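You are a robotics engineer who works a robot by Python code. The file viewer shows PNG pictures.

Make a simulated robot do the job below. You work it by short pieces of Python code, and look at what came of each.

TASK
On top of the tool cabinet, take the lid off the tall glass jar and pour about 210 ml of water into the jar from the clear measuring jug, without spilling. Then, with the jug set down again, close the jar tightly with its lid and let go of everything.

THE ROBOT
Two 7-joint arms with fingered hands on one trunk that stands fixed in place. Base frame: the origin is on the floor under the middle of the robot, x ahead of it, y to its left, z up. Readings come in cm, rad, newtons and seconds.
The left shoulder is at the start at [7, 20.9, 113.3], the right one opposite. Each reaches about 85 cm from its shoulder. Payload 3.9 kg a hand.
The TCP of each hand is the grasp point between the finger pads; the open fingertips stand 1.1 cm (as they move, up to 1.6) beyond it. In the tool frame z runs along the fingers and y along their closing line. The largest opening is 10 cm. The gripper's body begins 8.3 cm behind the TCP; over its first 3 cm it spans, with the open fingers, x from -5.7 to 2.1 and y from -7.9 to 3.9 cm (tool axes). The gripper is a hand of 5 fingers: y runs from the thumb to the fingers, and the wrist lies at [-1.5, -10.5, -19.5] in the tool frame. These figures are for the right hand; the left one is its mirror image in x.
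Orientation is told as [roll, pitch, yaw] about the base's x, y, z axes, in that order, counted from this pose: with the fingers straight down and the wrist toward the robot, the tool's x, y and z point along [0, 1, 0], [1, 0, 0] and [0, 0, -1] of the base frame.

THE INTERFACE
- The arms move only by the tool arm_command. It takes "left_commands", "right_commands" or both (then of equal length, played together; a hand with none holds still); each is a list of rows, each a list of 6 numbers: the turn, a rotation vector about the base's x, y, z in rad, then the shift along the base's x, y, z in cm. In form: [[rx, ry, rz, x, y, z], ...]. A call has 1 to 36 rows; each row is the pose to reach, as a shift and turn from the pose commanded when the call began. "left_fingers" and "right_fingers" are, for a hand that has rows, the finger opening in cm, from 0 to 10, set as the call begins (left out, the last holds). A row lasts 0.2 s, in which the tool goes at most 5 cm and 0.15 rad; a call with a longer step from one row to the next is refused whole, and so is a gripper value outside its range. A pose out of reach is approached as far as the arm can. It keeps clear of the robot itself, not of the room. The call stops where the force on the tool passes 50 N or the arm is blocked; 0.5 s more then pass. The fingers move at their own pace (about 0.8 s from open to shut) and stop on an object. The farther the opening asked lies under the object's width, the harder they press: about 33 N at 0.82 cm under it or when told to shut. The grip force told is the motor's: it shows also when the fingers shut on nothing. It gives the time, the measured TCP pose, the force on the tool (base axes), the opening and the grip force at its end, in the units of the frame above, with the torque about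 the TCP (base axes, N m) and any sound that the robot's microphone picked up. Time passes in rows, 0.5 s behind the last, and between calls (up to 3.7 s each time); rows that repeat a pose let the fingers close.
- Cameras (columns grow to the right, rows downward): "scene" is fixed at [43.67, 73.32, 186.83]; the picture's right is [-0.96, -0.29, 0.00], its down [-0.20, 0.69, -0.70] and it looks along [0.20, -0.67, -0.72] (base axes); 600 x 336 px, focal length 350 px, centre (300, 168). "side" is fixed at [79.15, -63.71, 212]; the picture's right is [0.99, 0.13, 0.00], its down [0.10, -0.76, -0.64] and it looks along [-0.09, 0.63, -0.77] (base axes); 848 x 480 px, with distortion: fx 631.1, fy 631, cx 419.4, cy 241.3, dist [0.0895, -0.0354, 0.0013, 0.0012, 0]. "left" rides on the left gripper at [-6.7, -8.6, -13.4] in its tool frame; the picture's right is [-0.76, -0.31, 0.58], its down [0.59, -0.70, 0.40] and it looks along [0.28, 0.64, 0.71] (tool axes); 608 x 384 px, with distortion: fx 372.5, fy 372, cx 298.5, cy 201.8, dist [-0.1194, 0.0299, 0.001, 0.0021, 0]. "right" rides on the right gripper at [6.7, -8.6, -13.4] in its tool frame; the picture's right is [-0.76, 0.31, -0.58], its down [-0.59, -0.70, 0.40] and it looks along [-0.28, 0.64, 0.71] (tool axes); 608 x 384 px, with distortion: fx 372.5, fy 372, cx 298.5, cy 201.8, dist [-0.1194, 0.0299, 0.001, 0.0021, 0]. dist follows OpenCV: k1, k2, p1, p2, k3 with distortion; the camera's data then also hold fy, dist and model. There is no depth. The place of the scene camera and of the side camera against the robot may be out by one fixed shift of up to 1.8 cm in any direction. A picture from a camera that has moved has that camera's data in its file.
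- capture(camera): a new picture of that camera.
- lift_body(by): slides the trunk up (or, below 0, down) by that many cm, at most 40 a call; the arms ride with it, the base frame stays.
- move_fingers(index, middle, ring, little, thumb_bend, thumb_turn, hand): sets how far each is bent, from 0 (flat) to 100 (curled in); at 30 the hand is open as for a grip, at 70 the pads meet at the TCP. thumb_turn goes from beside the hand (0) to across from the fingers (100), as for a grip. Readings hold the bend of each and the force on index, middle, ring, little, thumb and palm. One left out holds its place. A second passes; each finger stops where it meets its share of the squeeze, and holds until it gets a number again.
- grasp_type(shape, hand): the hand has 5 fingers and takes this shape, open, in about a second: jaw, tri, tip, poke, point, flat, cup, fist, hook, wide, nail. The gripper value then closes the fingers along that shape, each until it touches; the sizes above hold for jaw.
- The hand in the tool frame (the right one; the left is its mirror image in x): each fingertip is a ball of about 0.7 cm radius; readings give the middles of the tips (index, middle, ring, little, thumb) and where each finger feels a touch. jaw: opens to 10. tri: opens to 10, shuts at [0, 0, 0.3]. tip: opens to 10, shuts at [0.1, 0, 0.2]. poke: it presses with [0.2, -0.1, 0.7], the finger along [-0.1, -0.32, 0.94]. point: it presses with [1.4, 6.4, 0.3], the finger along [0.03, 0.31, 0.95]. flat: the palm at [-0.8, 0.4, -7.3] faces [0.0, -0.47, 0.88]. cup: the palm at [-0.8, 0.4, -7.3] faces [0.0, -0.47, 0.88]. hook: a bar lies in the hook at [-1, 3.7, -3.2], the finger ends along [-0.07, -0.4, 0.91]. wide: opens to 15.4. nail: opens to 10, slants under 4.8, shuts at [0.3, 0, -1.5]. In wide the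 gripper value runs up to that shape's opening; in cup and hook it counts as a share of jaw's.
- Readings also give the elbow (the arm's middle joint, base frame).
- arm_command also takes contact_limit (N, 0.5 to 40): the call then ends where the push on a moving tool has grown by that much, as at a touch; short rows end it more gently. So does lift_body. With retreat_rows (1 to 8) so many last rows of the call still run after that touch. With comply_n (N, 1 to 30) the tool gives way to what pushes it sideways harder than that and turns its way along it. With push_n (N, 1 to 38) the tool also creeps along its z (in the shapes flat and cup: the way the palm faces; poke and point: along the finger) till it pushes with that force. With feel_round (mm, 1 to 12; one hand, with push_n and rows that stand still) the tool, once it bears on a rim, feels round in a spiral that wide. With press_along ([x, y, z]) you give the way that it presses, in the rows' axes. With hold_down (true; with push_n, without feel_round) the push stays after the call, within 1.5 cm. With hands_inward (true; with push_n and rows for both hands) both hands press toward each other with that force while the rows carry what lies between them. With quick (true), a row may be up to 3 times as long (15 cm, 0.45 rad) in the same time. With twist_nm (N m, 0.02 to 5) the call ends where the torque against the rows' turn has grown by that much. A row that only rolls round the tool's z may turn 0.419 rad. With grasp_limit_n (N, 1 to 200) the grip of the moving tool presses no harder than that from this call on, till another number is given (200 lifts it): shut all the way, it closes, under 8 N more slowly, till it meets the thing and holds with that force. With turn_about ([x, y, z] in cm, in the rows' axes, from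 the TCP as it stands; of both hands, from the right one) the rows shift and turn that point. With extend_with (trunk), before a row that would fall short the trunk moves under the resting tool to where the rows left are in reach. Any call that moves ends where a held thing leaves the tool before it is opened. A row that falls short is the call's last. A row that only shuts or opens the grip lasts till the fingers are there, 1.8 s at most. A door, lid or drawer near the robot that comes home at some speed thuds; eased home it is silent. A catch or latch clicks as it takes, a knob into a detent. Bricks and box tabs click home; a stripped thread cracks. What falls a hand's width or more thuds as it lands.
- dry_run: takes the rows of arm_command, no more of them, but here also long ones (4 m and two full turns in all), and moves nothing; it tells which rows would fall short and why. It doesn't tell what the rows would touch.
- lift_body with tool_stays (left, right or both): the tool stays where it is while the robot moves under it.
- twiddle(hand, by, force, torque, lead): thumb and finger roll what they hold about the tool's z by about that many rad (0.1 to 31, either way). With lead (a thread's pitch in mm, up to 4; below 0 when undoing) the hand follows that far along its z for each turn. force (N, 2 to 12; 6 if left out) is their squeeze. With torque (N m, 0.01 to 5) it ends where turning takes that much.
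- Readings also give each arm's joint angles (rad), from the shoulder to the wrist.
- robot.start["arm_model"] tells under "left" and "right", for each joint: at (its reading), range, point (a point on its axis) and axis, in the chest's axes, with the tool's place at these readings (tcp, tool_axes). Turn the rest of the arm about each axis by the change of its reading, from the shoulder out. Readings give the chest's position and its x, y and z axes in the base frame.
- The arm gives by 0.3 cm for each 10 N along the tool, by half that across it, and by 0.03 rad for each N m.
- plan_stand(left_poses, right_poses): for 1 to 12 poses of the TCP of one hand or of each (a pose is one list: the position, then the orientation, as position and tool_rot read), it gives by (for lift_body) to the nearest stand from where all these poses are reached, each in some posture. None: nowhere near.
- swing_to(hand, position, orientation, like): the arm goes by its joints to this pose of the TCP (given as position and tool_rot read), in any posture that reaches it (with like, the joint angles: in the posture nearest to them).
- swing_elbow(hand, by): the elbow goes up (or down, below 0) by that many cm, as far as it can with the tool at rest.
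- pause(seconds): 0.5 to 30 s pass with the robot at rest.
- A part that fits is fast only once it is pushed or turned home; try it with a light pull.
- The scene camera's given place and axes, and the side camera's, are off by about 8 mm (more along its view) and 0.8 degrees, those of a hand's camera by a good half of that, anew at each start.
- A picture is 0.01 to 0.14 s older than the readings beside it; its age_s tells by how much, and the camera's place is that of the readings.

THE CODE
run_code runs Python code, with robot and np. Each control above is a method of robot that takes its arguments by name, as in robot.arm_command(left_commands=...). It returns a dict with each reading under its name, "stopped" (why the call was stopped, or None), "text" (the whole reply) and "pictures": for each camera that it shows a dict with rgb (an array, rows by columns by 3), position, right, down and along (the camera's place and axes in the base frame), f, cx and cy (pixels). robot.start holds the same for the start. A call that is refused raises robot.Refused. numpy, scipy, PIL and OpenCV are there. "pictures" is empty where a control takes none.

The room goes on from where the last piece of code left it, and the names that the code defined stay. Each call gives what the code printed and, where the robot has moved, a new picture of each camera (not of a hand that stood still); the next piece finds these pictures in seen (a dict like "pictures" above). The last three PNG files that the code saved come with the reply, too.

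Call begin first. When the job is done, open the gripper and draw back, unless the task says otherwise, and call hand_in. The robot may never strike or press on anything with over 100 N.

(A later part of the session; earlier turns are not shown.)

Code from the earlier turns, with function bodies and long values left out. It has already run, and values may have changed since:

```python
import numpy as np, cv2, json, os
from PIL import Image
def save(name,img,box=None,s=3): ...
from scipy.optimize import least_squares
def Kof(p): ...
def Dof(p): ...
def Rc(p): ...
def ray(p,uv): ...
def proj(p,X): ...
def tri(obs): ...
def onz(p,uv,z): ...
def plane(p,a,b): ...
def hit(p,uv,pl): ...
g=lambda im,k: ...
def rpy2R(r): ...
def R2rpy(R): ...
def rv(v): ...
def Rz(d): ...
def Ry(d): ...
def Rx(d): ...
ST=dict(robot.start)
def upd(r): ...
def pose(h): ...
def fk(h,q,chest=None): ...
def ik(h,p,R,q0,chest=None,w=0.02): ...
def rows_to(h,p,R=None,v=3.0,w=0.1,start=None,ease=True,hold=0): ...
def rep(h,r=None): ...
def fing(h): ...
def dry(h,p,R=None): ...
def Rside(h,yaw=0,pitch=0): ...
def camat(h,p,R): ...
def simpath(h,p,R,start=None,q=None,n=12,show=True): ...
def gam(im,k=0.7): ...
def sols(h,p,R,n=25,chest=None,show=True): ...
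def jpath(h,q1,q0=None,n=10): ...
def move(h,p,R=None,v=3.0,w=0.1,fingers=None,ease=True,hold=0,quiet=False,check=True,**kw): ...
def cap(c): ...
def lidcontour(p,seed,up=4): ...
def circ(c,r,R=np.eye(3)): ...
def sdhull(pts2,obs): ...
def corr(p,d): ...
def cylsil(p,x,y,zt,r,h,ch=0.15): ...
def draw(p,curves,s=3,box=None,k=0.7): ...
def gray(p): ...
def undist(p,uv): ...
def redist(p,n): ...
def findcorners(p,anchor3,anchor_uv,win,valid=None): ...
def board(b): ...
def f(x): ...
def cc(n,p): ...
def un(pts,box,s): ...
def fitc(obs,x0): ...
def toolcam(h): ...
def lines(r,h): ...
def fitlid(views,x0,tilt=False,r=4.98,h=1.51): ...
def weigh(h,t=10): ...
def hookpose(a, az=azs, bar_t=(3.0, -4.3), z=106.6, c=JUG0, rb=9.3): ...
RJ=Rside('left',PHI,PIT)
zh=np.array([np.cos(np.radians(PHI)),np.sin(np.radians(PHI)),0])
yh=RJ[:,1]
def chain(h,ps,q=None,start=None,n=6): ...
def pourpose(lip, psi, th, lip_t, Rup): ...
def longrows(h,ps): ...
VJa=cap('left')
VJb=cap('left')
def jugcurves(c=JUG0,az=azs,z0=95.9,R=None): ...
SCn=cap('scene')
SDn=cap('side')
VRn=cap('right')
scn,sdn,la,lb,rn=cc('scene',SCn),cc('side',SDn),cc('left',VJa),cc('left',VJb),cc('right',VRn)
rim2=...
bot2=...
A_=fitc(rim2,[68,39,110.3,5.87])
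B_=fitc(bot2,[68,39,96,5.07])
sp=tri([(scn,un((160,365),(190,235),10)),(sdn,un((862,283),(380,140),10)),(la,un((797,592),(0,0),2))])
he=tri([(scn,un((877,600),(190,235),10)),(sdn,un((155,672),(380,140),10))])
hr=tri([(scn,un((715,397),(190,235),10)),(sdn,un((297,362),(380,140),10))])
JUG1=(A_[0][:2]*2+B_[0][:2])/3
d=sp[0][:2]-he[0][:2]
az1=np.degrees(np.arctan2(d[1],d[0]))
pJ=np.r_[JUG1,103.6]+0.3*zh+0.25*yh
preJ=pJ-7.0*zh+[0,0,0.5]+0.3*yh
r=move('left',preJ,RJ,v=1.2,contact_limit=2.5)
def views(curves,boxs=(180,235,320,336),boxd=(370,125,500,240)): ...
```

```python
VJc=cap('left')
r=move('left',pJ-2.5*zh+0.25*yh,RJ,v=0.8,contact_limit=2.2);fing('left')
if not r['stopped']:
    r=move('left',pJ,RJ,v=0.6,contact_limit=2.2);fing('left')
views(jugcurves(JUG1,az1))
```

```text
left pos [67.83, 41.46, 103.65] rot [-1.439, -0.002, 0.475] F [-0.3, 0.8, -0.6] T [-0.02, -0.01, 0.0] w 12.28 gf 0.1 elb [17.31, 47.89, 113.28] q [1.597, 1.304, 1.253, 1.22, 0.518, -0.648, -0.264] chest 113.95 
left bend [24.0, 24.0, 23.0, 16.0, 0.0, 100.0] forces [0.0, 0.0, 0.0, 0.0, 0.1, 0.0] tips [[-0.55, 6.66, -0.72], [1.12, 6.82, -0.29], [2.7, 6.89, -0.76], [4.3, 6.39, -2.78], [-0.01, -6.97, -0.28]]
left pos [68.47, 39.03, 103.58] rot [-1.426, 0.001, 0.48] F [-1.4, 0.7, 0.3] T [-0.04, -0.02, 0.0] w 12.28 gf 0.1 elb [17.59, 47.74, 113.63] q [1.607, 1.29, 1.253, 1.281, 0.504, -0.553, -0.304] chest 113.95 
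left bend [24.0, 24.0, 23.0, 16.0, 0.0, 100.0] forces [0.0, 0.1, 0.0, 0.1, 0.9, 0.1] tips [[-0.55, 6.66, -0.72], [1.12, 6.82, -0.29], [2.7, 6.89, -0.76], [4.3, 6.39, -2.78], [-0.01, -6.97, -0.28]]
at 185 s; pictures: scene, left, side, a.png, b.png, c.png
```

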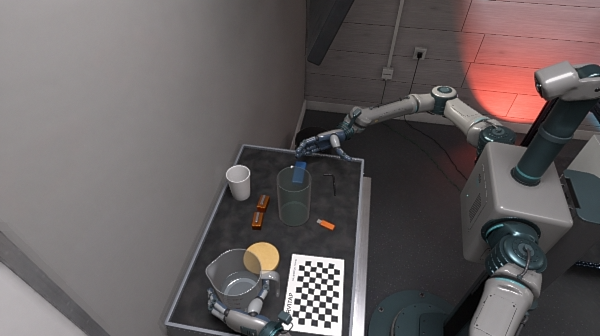

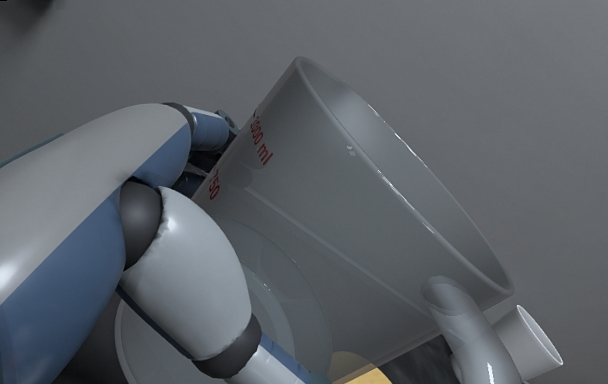

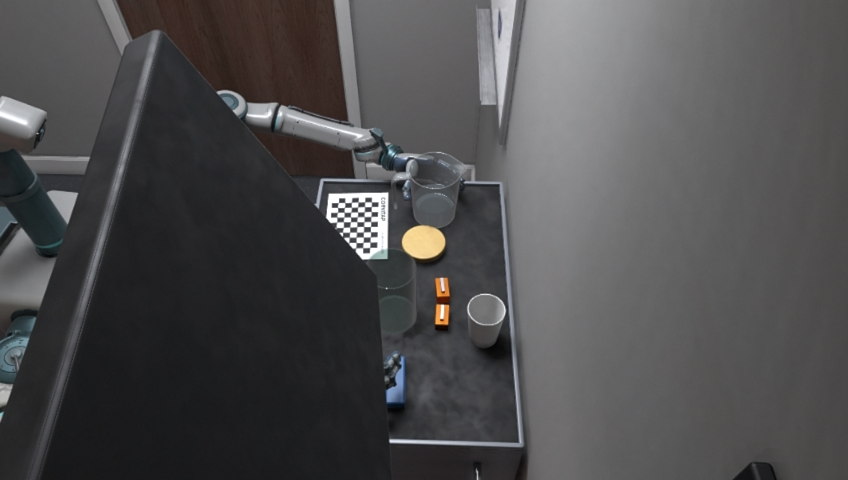

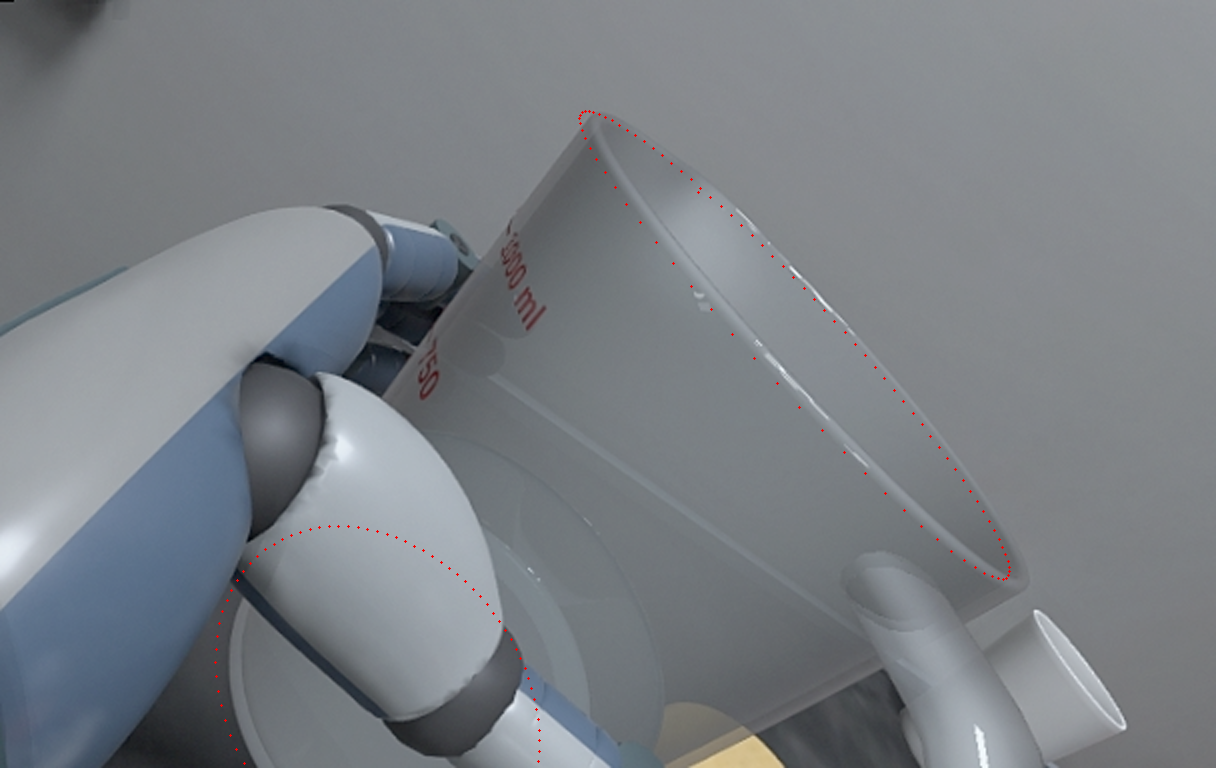

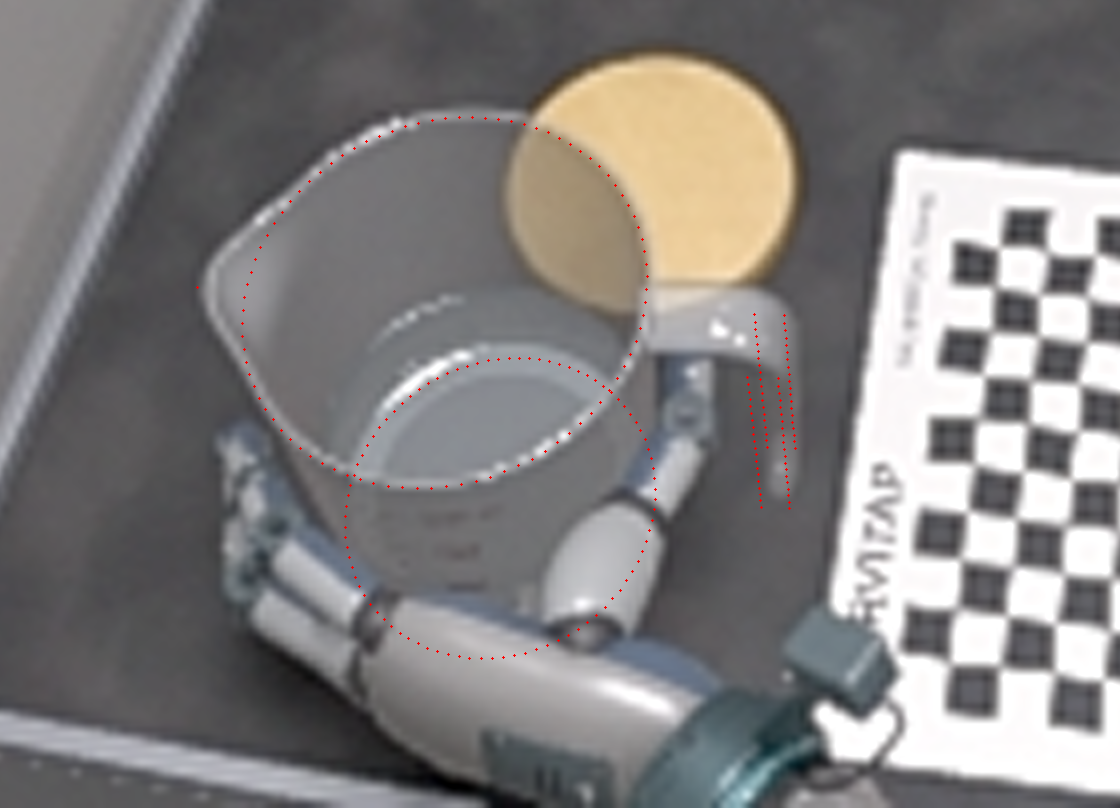

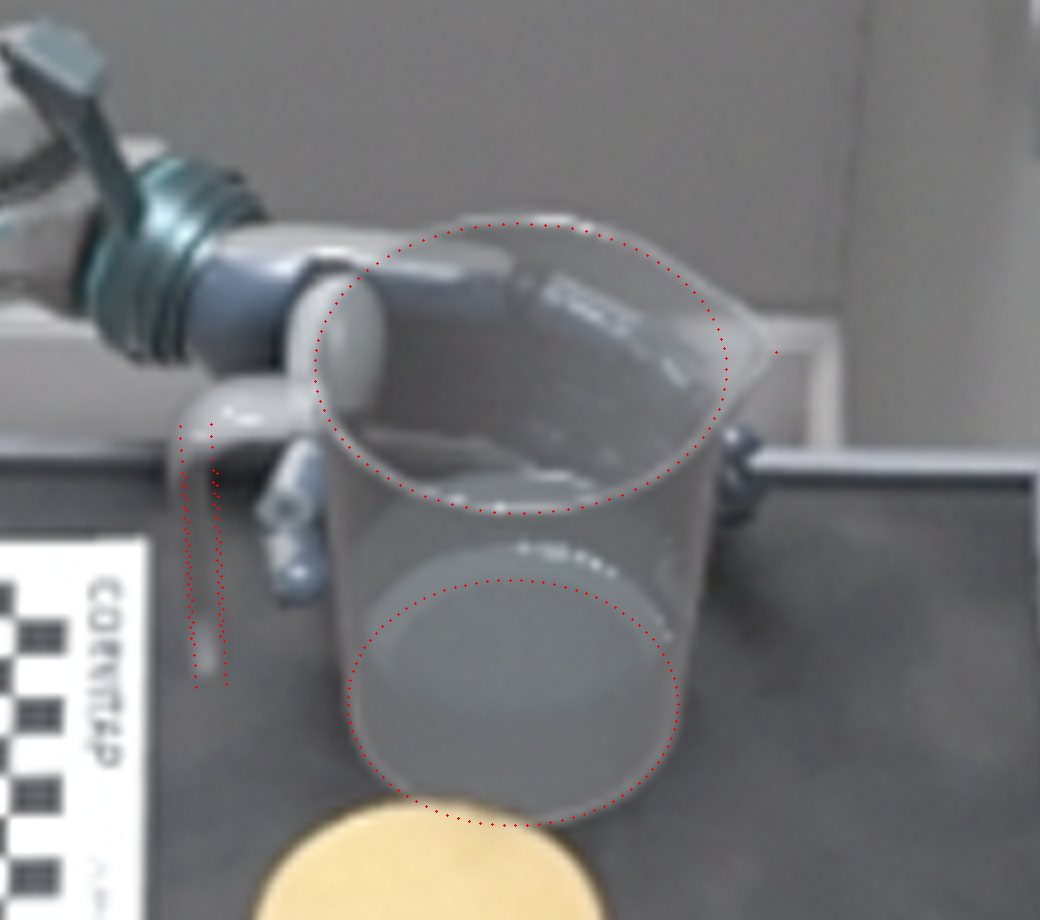

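```python
print(r.get('left_touch'))
r=upd(robot.arm_command(left_commands=[[0]*6]*8,left_fingers=0,grasp_limit_n=6));lines(r,'left')
views(jugcurves(JUG1,az1))
```

```text
[None, None, None, None, [0.3, -4.79, -3.36]]
time_s: 187.3
left_position: [68.52, 39.07, 103.55]
left_tool_rot: [-1.43, -0.002, 0.482]
left_ft_force: [0.0, 0.0, 0.4]
left_mean force: [-0.24, 0.72, -0.08]
left_ft_torque: [0.01, -0.16, 0.02]
left_grip_width: 10.85
left_finger_force: 5.8
left_bend: [28.0, 29.0, 31.0, 33.0, 3.0, 98.0]
left_finger forces: [5.4, 2.1, 0.9, 0.0, 8.8, 0.0]
left_fingertips: [[-0.59, 6.02, -0.19], [1.06, 5.83, 0.27], [2.67, 5.65, 0.08], [4.38, 5.08, -1.94], [-0.02, -6.45, -0.19]]
left_touch: [[-0.75, 4.85, -1.8], [1.04, 5.31, 0.43], [2.72, 4.44, -1.39], -, [0.01, -5.86, -0.2]]
at 187 s; pictures: scene, left, side, a.png, b.png, c.png
```

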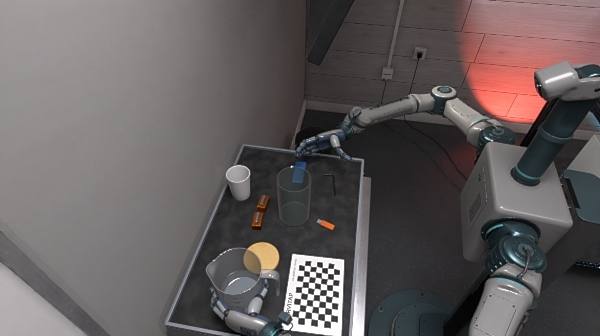

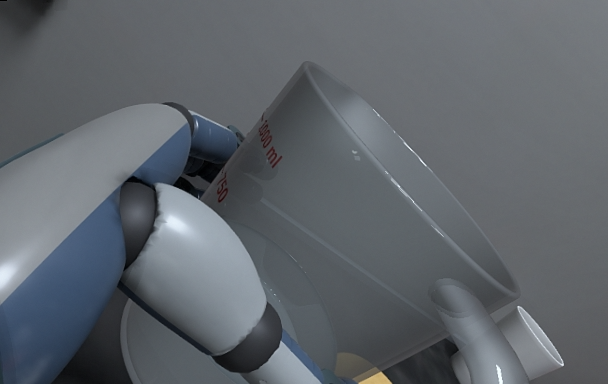

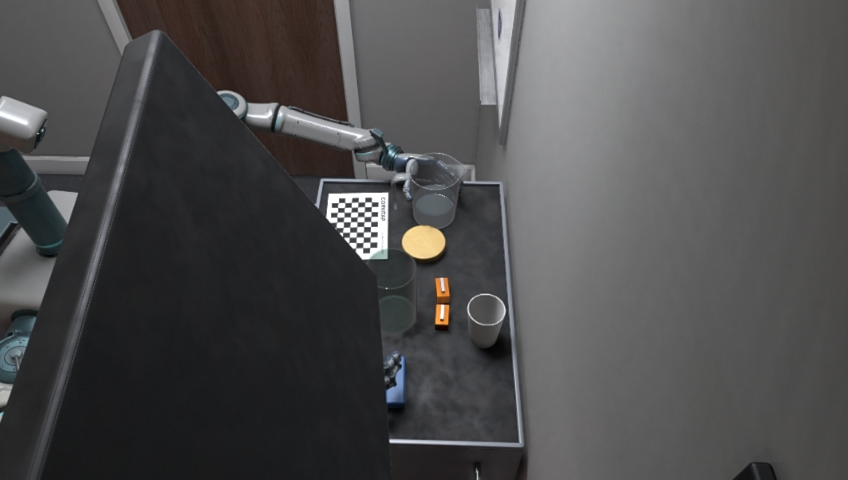

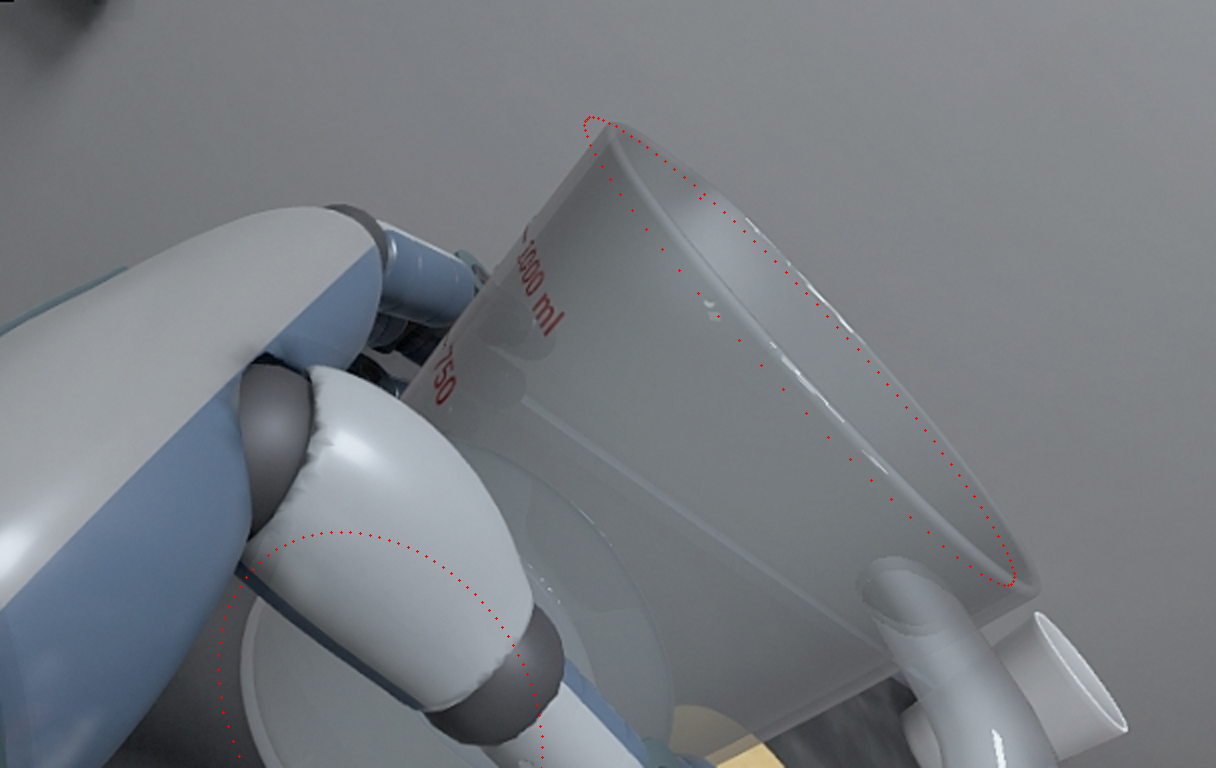

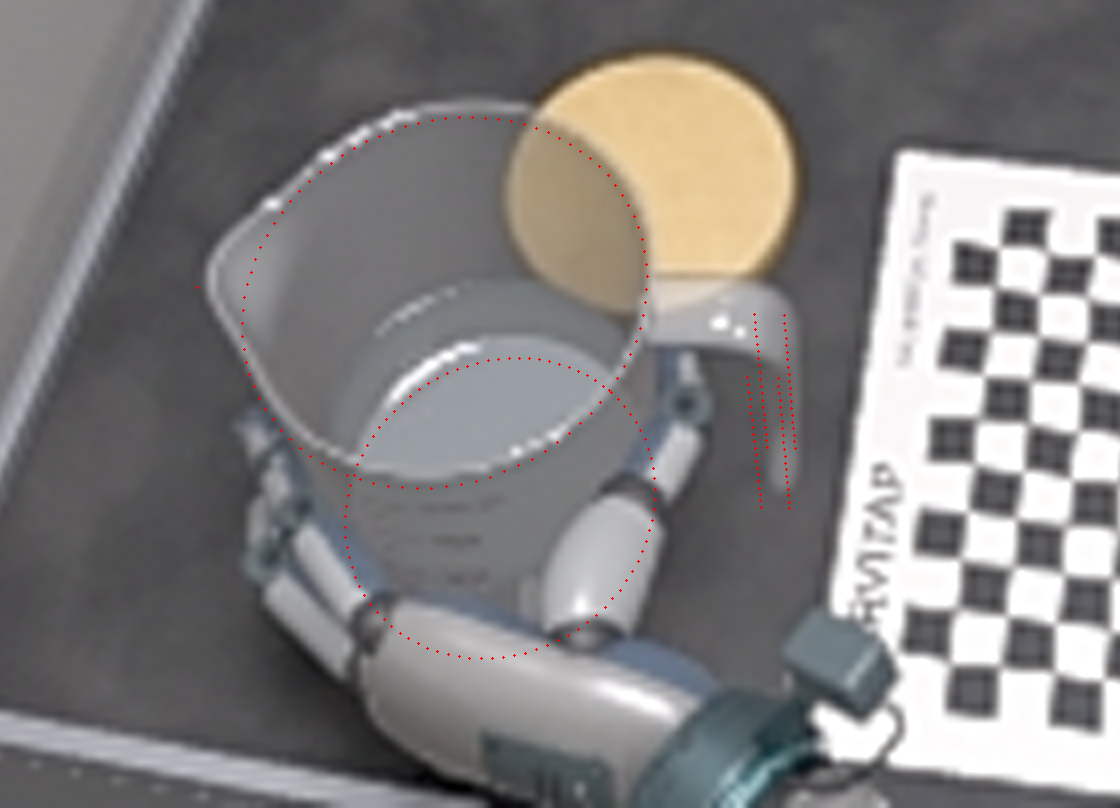

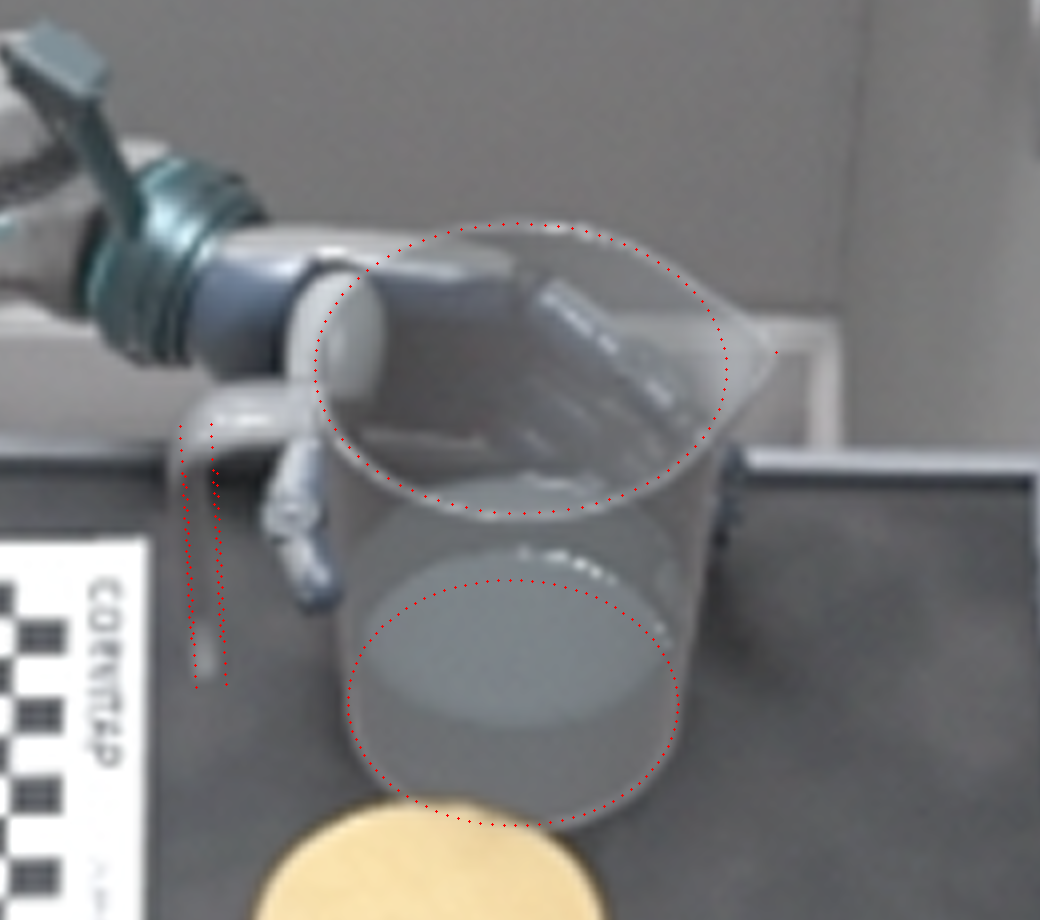

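```python
r=upd(robot.arm_command(left_commands=[[0]*6]*8,left_fingers=0,grasp_limit_n=28));lines(r,'left')
G0=cap('left');PG0=pose('left')
r=upd(robot.arm_command(left_commands=[[0,0,0,0,0,z] for z in [.2,.4,.6,.8,1.0,1.2,1.2,1.2,1.2,1.2,1.2,1.2]]));lines(r,'left')
G1=cap('left')
WG0=weigh('left',15)
G2=cap('left');lines(ST,'left')
def stack3(a,b,c,name,s=2):
    im=np.dstack([cv2.cvtColor(x['rgb'],cv2.COLOR_RGB2GRAY).astype(float)/np.median(x['rgb'])*110 for x in (a,b,c)])
    save(name,np.clip((im-110)*2+128,0,255).astype(np.uint8),None,s)
stack3(G0,G1,G2,'a.png');save('b.png',gam(G2['rgb']),None,2)
```

```text
time_s: 189.2
left_position: [68.49, 39.02, 103.56]
left_tool_rot: [-1.427, -0.001, 0.482]
left_ft_force: [-0.9, 0.3, -0.1]
left_mean force: [-0.46, 0.03, 0.02]
left_ft_torque: [0.01, -0.07, -0.01]
left_grip_width: 10.31
left_finger_force: 27.9
left_bend: [28.0, 29.0, 31.0, 33.0, 26.0, 98.0]
left_finger forces: [18.9, 10.7, 6.3, 0.0, 38.6, 0.0]
left_fingertips: [[-0.51, 5.9, -0.29], [1.07, 5.94, 0.28], [2.76, 5.69, -0.08], [4.38, 5.08, -1.94], [0.02, -6.06, 0.14]]
left_touch: [[-0.63, 5.15, -1.53], [1.0, 5.51, 0.43], [2.67, 5.14, 0.07], -, [-0.13, -5.52, -0.47]]
time_s: 191.7
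left_position: [68.71, 38.98, 104.75]
left_tool_rot: [-1.427, 0.0, 0.482]
left_ft_force: [-0.1, 0.0, -4.4]
left_mean force: [0.23, -0.25, -5.04]
left_ft_torque: [0.0, -0.03, 0.02]
left_grip_width: 10.31
left_finger_force: 27.8
left_bend: [28.0, 29.0, 31.0, 33.0, 26.0, 98.0]
left_finger forces: [19.3, 10.3, 7.7, 0.1, 39.4, 0.0]
left_fingertips: [[-0.55, 6.01, -0.19], [1.07, 5.94, 0.28], [2.93, 5.56, 0.08], [4.38, 5.08, -1.94], [0.02, -6.06, 0.14]]
left_touch: [[-0.71, 5.13, -1.52], [1.14, 5.5, 0.39], [2.72, 5.12, 0.02], -, [-0.14, -5.76, -0.46]]
left mean force [-0.08, 0.02, -5.11] t 206.7
time_s: 206.7
left_position: [68.71, 38.97, 104.75]
left_tool_rot: [-1.427, 0.0, 0.482]
left_ft_force: [0.6, 0.1, -4.3]
left_mean force: [-0.08, 0.02, -5.11]
left_ft_torque: [0.01, 0.0, 0.03]
left_grip_width: 10.16
left_finger_force: 27.5
left_bend: [28.0, 29.0, 31.0, 33.0, 26.0, 98.0]
left_finger forces: [21.4, 10.5, 6.8, 0.0, 41.2, 0.0]
left_fingertips: [[-0.6, 5.91, -0.22], [1.0, 5.92, 0.33], [2.93, 5.56, 0.08], [4.38, 5.08, -1.94], [0.0, -6.18, 0.2]]
left_touch: [[-0.67, 5.06, -1.48], [1.08, 5.5, 0.49], [2.65, 5.03, 0.04], -, [-0.02, -5.71, -0.68]]
at 207 s; pictures: scene, left, side, a.png, b.png
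```

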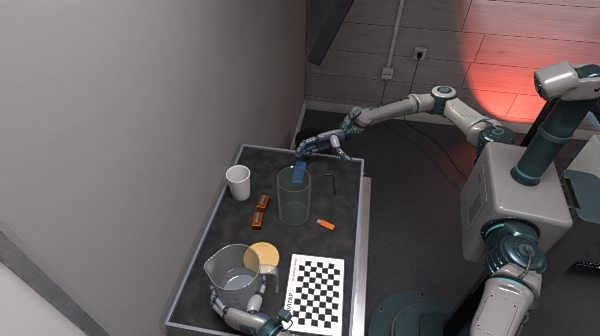

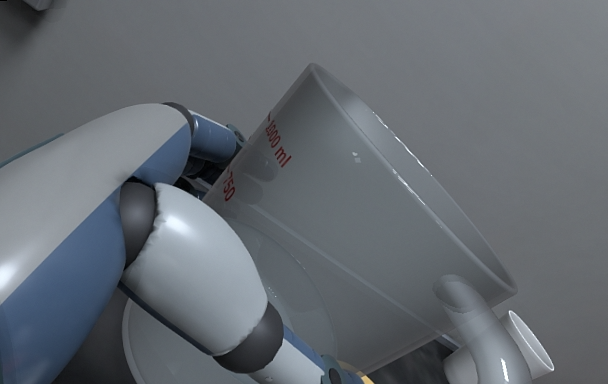

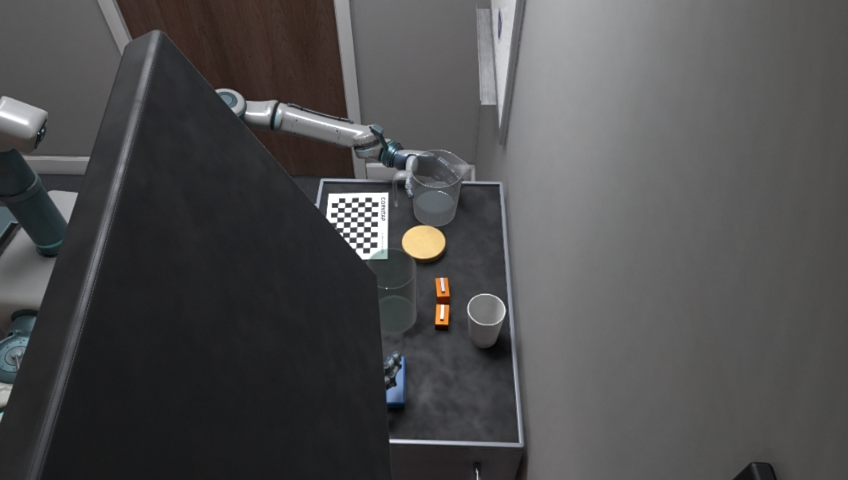

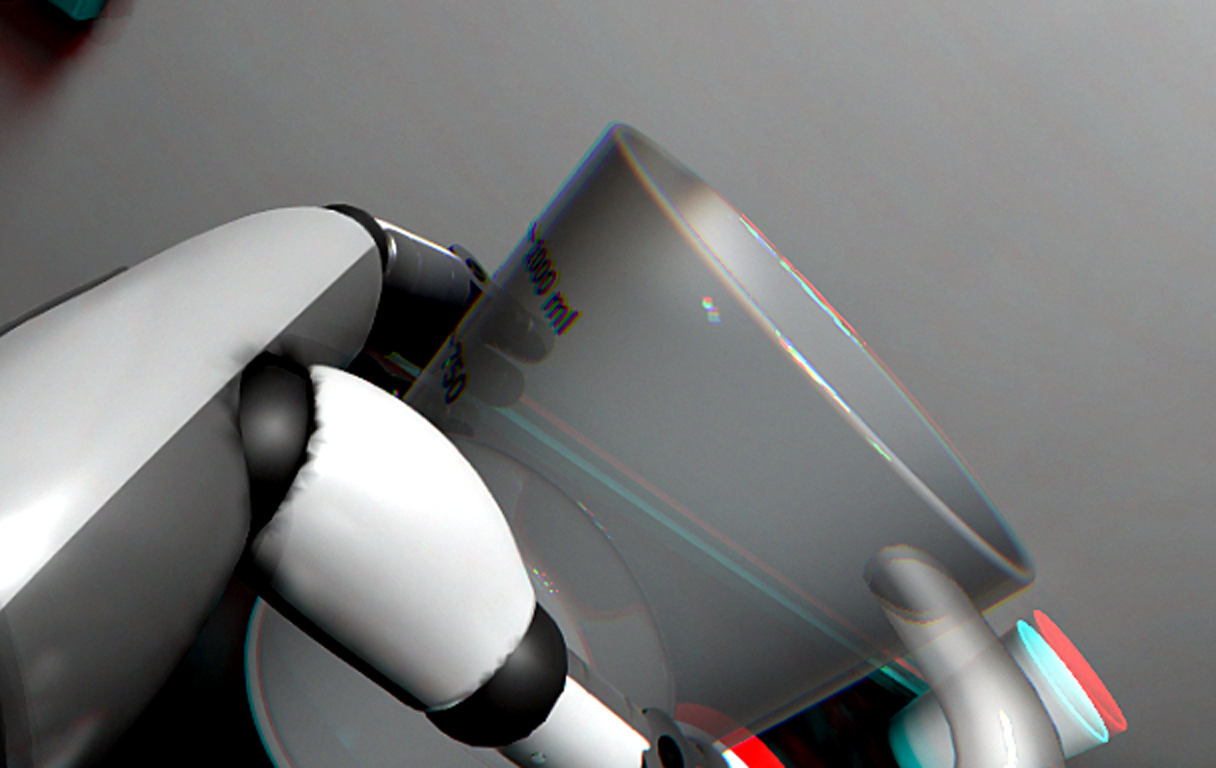

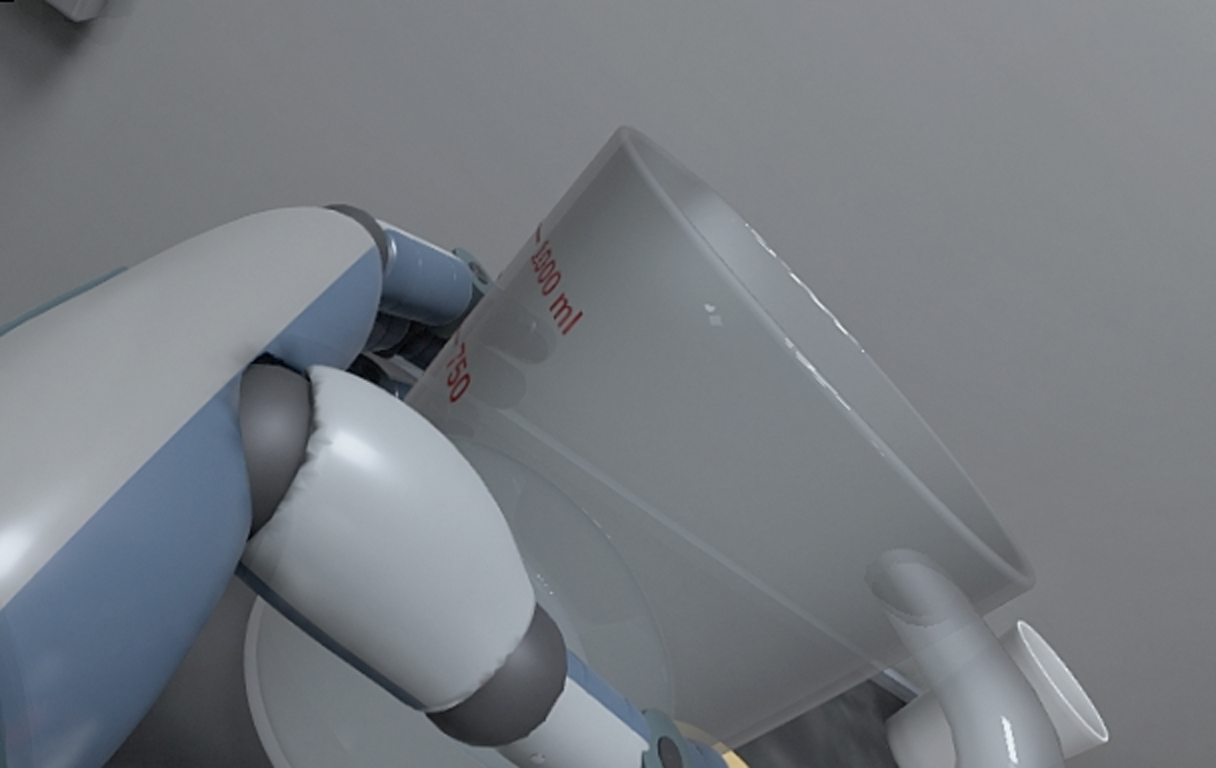

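```python
def redmap(p):
    im=p['rgb'].astype(np.float32);return cv2.GaussianBlur(im[...,0]-im[...,1],(0,0),0.7)
def textpos(p,ref=None):
    ref=G2 if ref is None else ref
    out=[]
    for (x0,y0,x1,y1) in [(262,110,296,172),(220,168,238,204)]:
        T=cv2.resize(redmap(ref)[y0:y1,x0:x1],None,fx=4,fy=4,interpolation=cv2.INTER_CUBIC);m=25
        I=cv2.resize(redmap(p)[y0-m:y1+m,x0-m:x1+m],None,fx=4,fy=4,interpolation=cv2.INTER_CUBIC)
        _,mx,_,loc=cv2.minMaxLoc(cv2.matchTemplate(I,T,cv2.TM_CCOEFF_NORMED));out.append((loc[0]/4-m,loc[1]/4-m,round(mx,2)))
    return out
print(textpos(G0),textpos(G1))
WG=[(15,WG0[2])]
for i in range(3):
    WG.append((10,weigh('left',10)[2]));g_=cap('left');print(textpos(g_),ST['left_grip_width'],ST['left_finger forces'],ST['left_touch'])
```

```text
[(-4.25, -0.5, 0.99), (-3.0, 0.25, 0.98)] [(-2.25, -0.25, 0.99), (-1.75, 0.5, 0.98)]
left mean force [0.05, 0.0, -5.02] t 216.7
[(-0.75, 0.0, 0.99), (-0.5, 0.25, 0.98)] 10.16 [21.2, 10.5, 6.7, 0.0, 40.9, 0.1] [[-0.78, 5.11, -1.51], [1.12, 5.51, 0.53], [2.69, 5.03, -0.02], None, [0.0, -5.73, -0.59]]
left mean force [0.08, -0.04, -4.95] t 226.7
[(-1.0, 0.0, 0.99), (-0.75, 0.5, 0.99)] 10.16 [21.1, 10.4, 6.8, 0.1, 40.6, 0.0] [[-0.68, 5.13, -1.49], [1.15, 5.49, 0.45], [2.64, 4.66, -1.42], None, [-0.05, -5.61, -0.6]]
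left mean force [-0.1, -0.05, -5.04] t 236.7
[(-1.0, 0.25, 0.99), (-0.75, 0.5, 0.99)] 10.16 [20.9, 10.4, 7.1, 0.0, 40.7, 0.1] [[-0.71, 5.06, -1.5], [1.11, 5.49, 0.47], [2.7, 4.6, -1.41], None, [-0.08, -5.76, -0.57]]
at 237 s; pictures: scene, side
```

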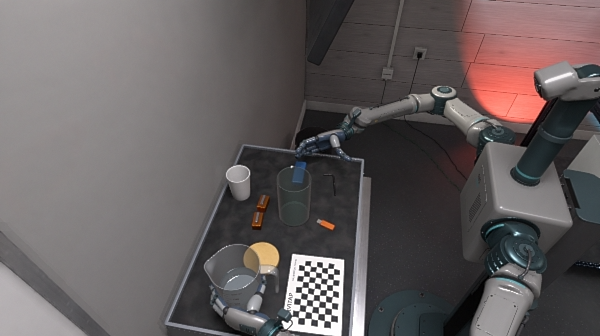

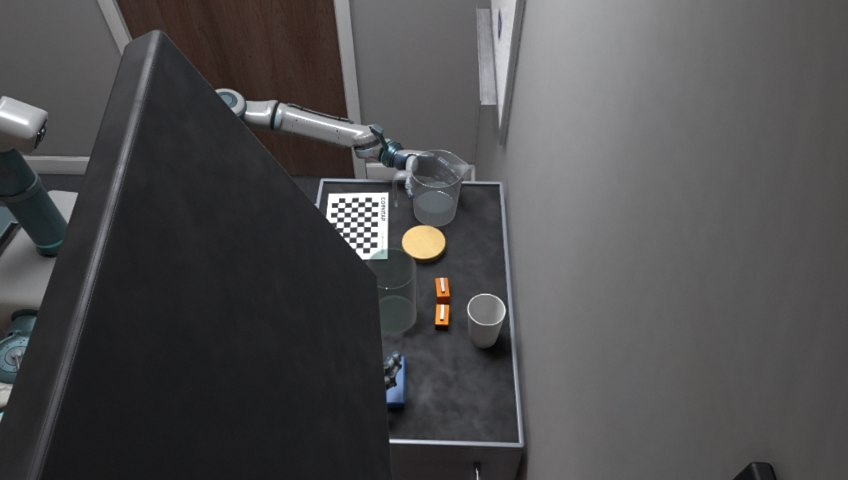

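```python
W_full=sum(t*w for t,w in WG)/sum(t for t,w in WG);print(W_full)
move('left',[68.6,39.0,112],RJ,v=1.2)
move('left',[64,33,114],Rz(-20)@RJ,v=1.2,w=0.04)
upd(robot.pause(seconds=1))
H_l,H_c,H_s,H_r=cap('left'),cap('scene'),cap('side'),cap('right');PH=pose('left');print(textpos(H_l))
save('a.png',gam(H_l['rgb']),(200,30,560,384),3)
save('b.png',gam(H_c['rgb']),(195,200,305,310),10)
save('c.png',gam(H_s['rgb']),(355,115,470,230),9)
```

```text
-5.038888888888889
left pos [68.47, 39.05, 111.97] rot [-1.428, 0.002, 0.481] F [-0.7, 0.8, -4.7] T [0.01, -0.01, 0.03] w 10.16 gf 28.4 elb [16.89, 47.98, 116.05] q [1.927, 1.321, 1.105, 1.335, 0.176, -0.518, 0.066] chest 114.02 
left pos [64.24, 33.0, 114.01] rot [-1.433, 0.0, 0.135] F [-0.4, 0.4, -5.6] T [0.05, -0.04, -0.02] w 10.16 gf 28.2 elb [17.45, 47.57, 116.79] q [1.951, 1.286, 1.117, 1.306, 0.271, -0.925, 0.188] chest 114.02 
[(-0.5, 0.5, 0.99), (-0.25, 0.5, 0.99)]
at 243 s; pictures: scene, left, side, a.png, b.png, c.png
```

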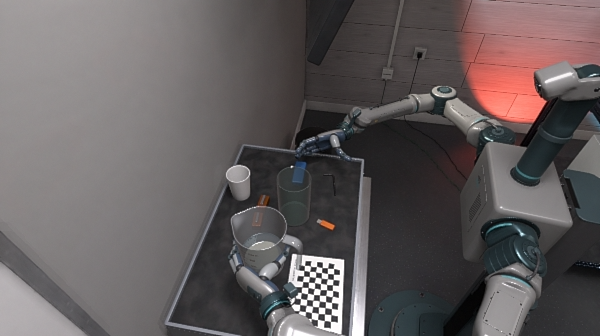

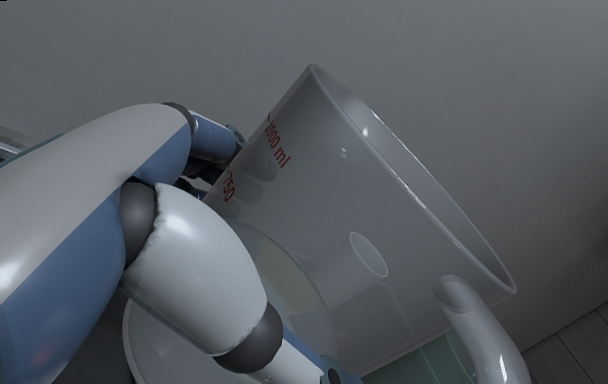

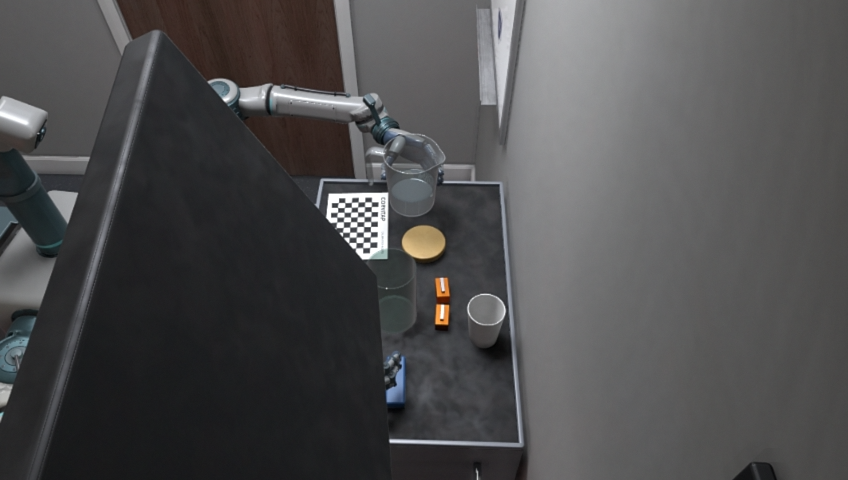

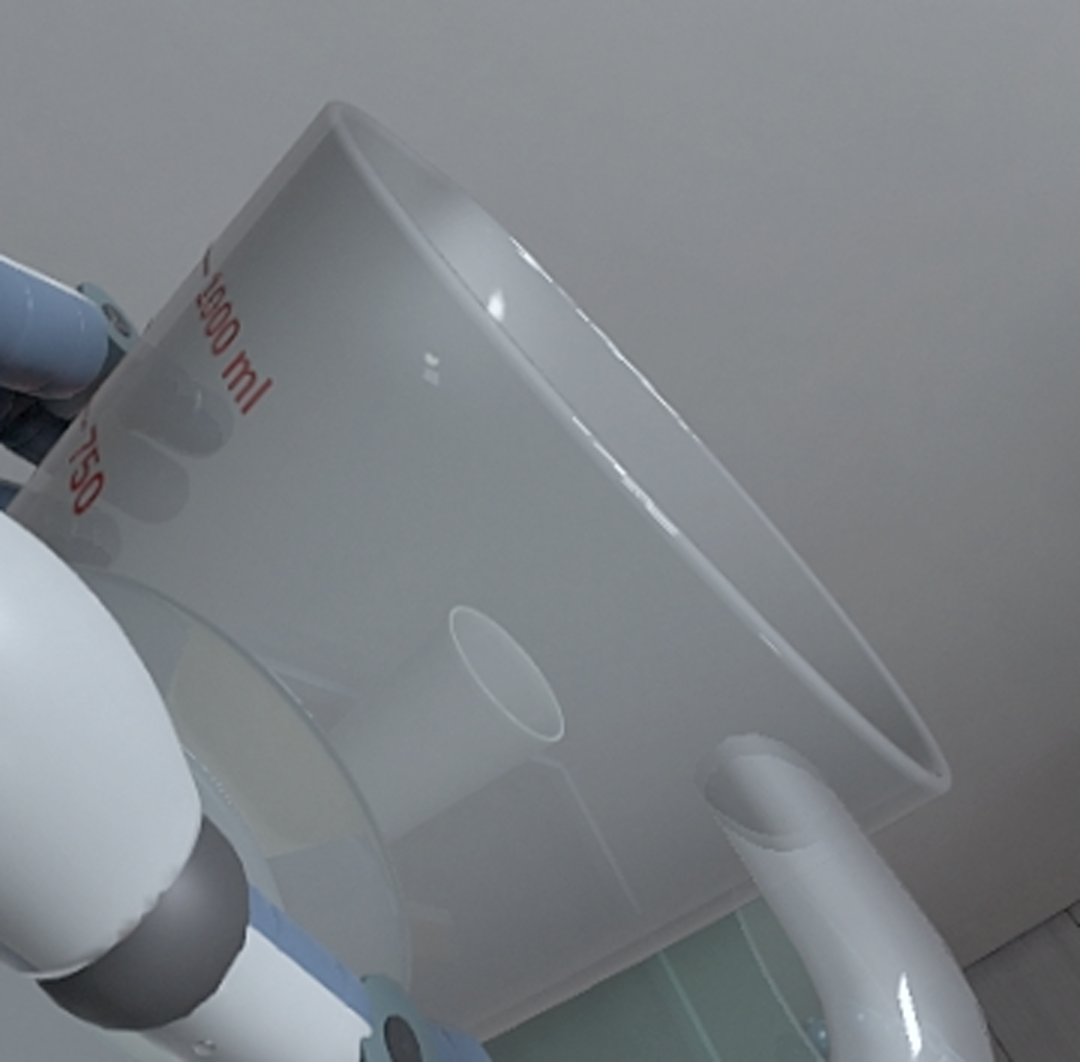

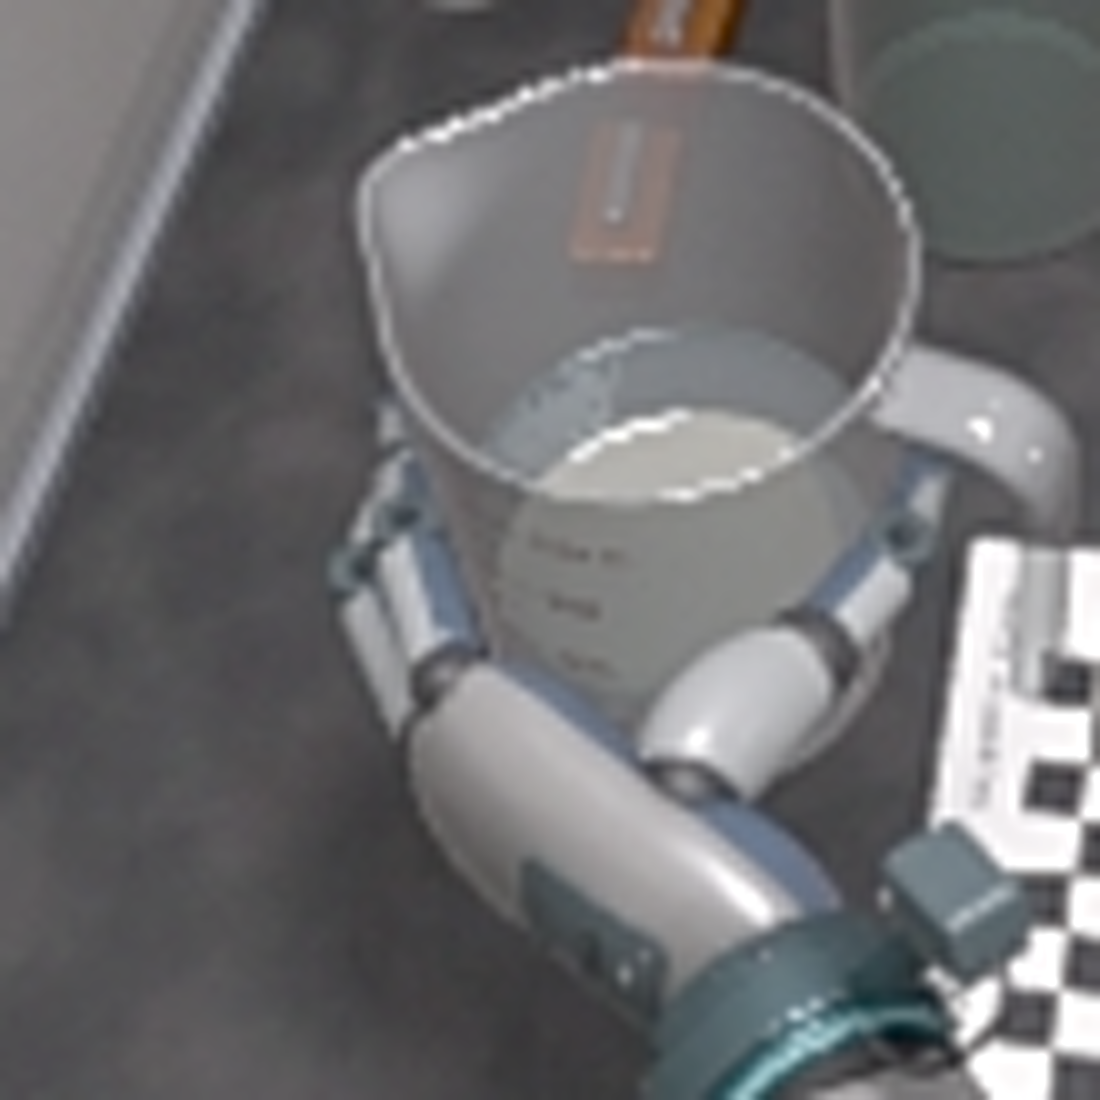

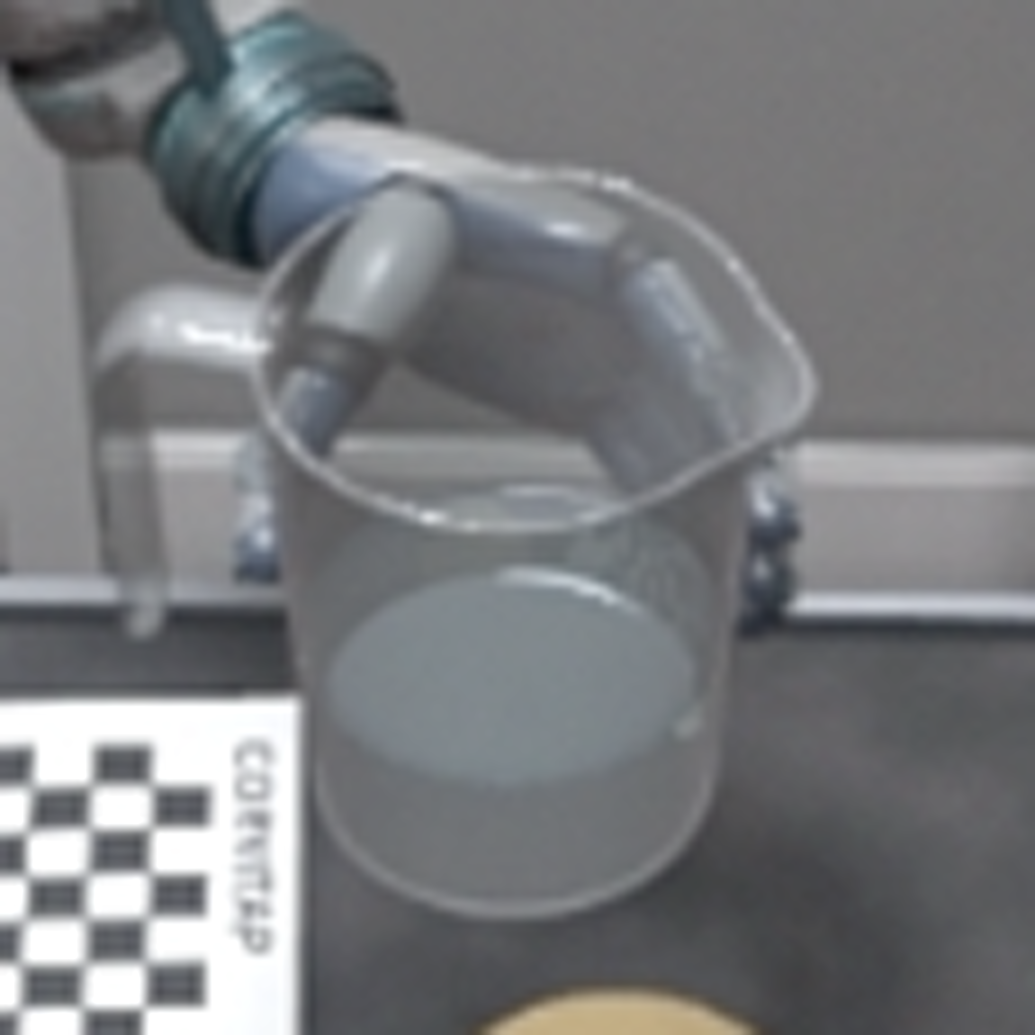

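```python
hl,hc,hs=cc('left',H_l),cc('scene',H_c),cc('side',H_s)
rimH=[(hl,un([(335,112),(400,215),(480,315),(560,405),(620,472),(700,565),(780,650),(860,725),(935,778),(915,720),(860,640),(790,550),(700,443)],(200,30),3)),
(hc,un([(700,66),(800,95),(880,170),(918,265),(885,375),(800,455),(700,492),(600,500),(500,472),(430,420)],(195,200),10)),
(hs,un([(255,350),(290,265),(380,195),(500,170),(610,182),(285,440),(370,502),(500,528),(610,512)],(355,115),9))]
botH=[(hs,un([(325,800),(390,880),(510,915),(630,890),(705,800)],(355,115),9)),(cc('left',H_l),np.array([(122.5,330),(126,352),(134,374)]))]
spH=[(hc,un((368,190),(195,200),10)),(hs,un((810,390),(355,115),9))]
rootH=[(hl,un((765,793),(200,30),3)),(hc,un((897,385),(195,200),10)),(hs,un((258,332),(355,115),9))]
endH=[(hs,un((143,615),(355,115),9))]
def fj(x):
    R=rv([x[3],x[4],0])@Rz(x[5]);c=x[:3];o=[]
    for p,u in rimH: o.append(sdhull(proj(p,circ(c,5.88,R)),u)*(0.3 if p is hl else 1))
    for p,u in botH: o.append(sdhull(proj(p,circ(c-14.4*R[:,2],5.08,R)),u)*(0.5 if p is hs else 0.1))
    for p,u in spH: o.append(proj(p,c+R@[7.25,0,-0.28])[0]-u)
    for p,u in rootH: o.append((proj(p,c+R@[-5.82,0,-1.15])[0]-u)*(0.15 if p is hl else 0.7))
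    for p,u in endH: o.append(0.7*(proj(p,c+R@[-9.3,0,-11.45])[0]-u))
    return np.concatenate(o)
sj=least_squares(fj,[64,33,121,0,0,-6.]);print(sj.x,np.degrees(sj.x[3:5]),np.sqrt(np.mean(sj.fun**2)))
Rjug=rv([sj.x[3],sj.x[4],0])@Rz(sj.x[5]);cj=sj.x[:3]
JT_R=PH[1].T@Rjug;JT_c=PH[1].T@(cj-PH[0]);lip_t=JT_c+JT_R@[7.25,0,-0.28];Rup=JT_R.T
print('lip in tool',lip_t,'rim c',JT_c,JT_R)
def jugnow(p=None,R=None):
    if p is None: p,R=pose('left')
    Rj=R@JT_R;c=p+R@JT_c;return c,Rj,p+R@lip_t
def jugc():
    c,Rj,lip=jugnow();return [circ(c,5.88,Rj),circ(c-14.4*Rj[:,2],5.08,Rj),np.array([lip])]
# volume model
g=np.mgrid[-7.5:7.5:0.1,-6:6:0.1,0.05:14.1:0.1].reshape(3,-1).T
rin=4.9+0.85*g[:,2]/14.1;ins=np.hypot(g[:,0],g[:,1])<rin;g=g[ins]
for hh in [4.6,4.8,5,12.2]: print(hh,(g[:,2]<hh).sum()/1000)
for th in range(44,76,2):
    t=np.radians(th);hgt=-g[:,0]*np.sin(t)+g[:,2]*np.cos(t)
    print(th,round((hgt<-7.2*np.sin(t)+13.85*np.cos(t)).sum()/1000),round((hgt<-5.75*np.sin(t)+14.1*np.cos(t)).sum()/1000),end=' | ')
```

```text
[ 63.925  32.687 120.965   0.02    0.001  -5.207] [1.164 0.031] 0.5660895648147495
lip in tool [-6.852  6.734  0.965] rim c [-6.938 -0.332 -0.681] [[-0.026  0.114 -0.993]
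 [ 0.975  0.224 -0.   ]
 [ 0.222 -0.968 -0.117]]
4.6 366.974
4.8 383.824
5 400.778
12.2 1065.294
44 579 729 | 46 536 694 | 48 491 657 | 50 443 617 | 52 395 575 | 54 348 530 | 56 303 483 | 58 261 437 | 60 221 392 | 62 184 349 | 64 150 307 | 66 118 267 | 68 90 229 | 70 65 193 | 72 44 159 | 74 26 128 |
at 243 s; pictures: none, as the robot has not moved
```

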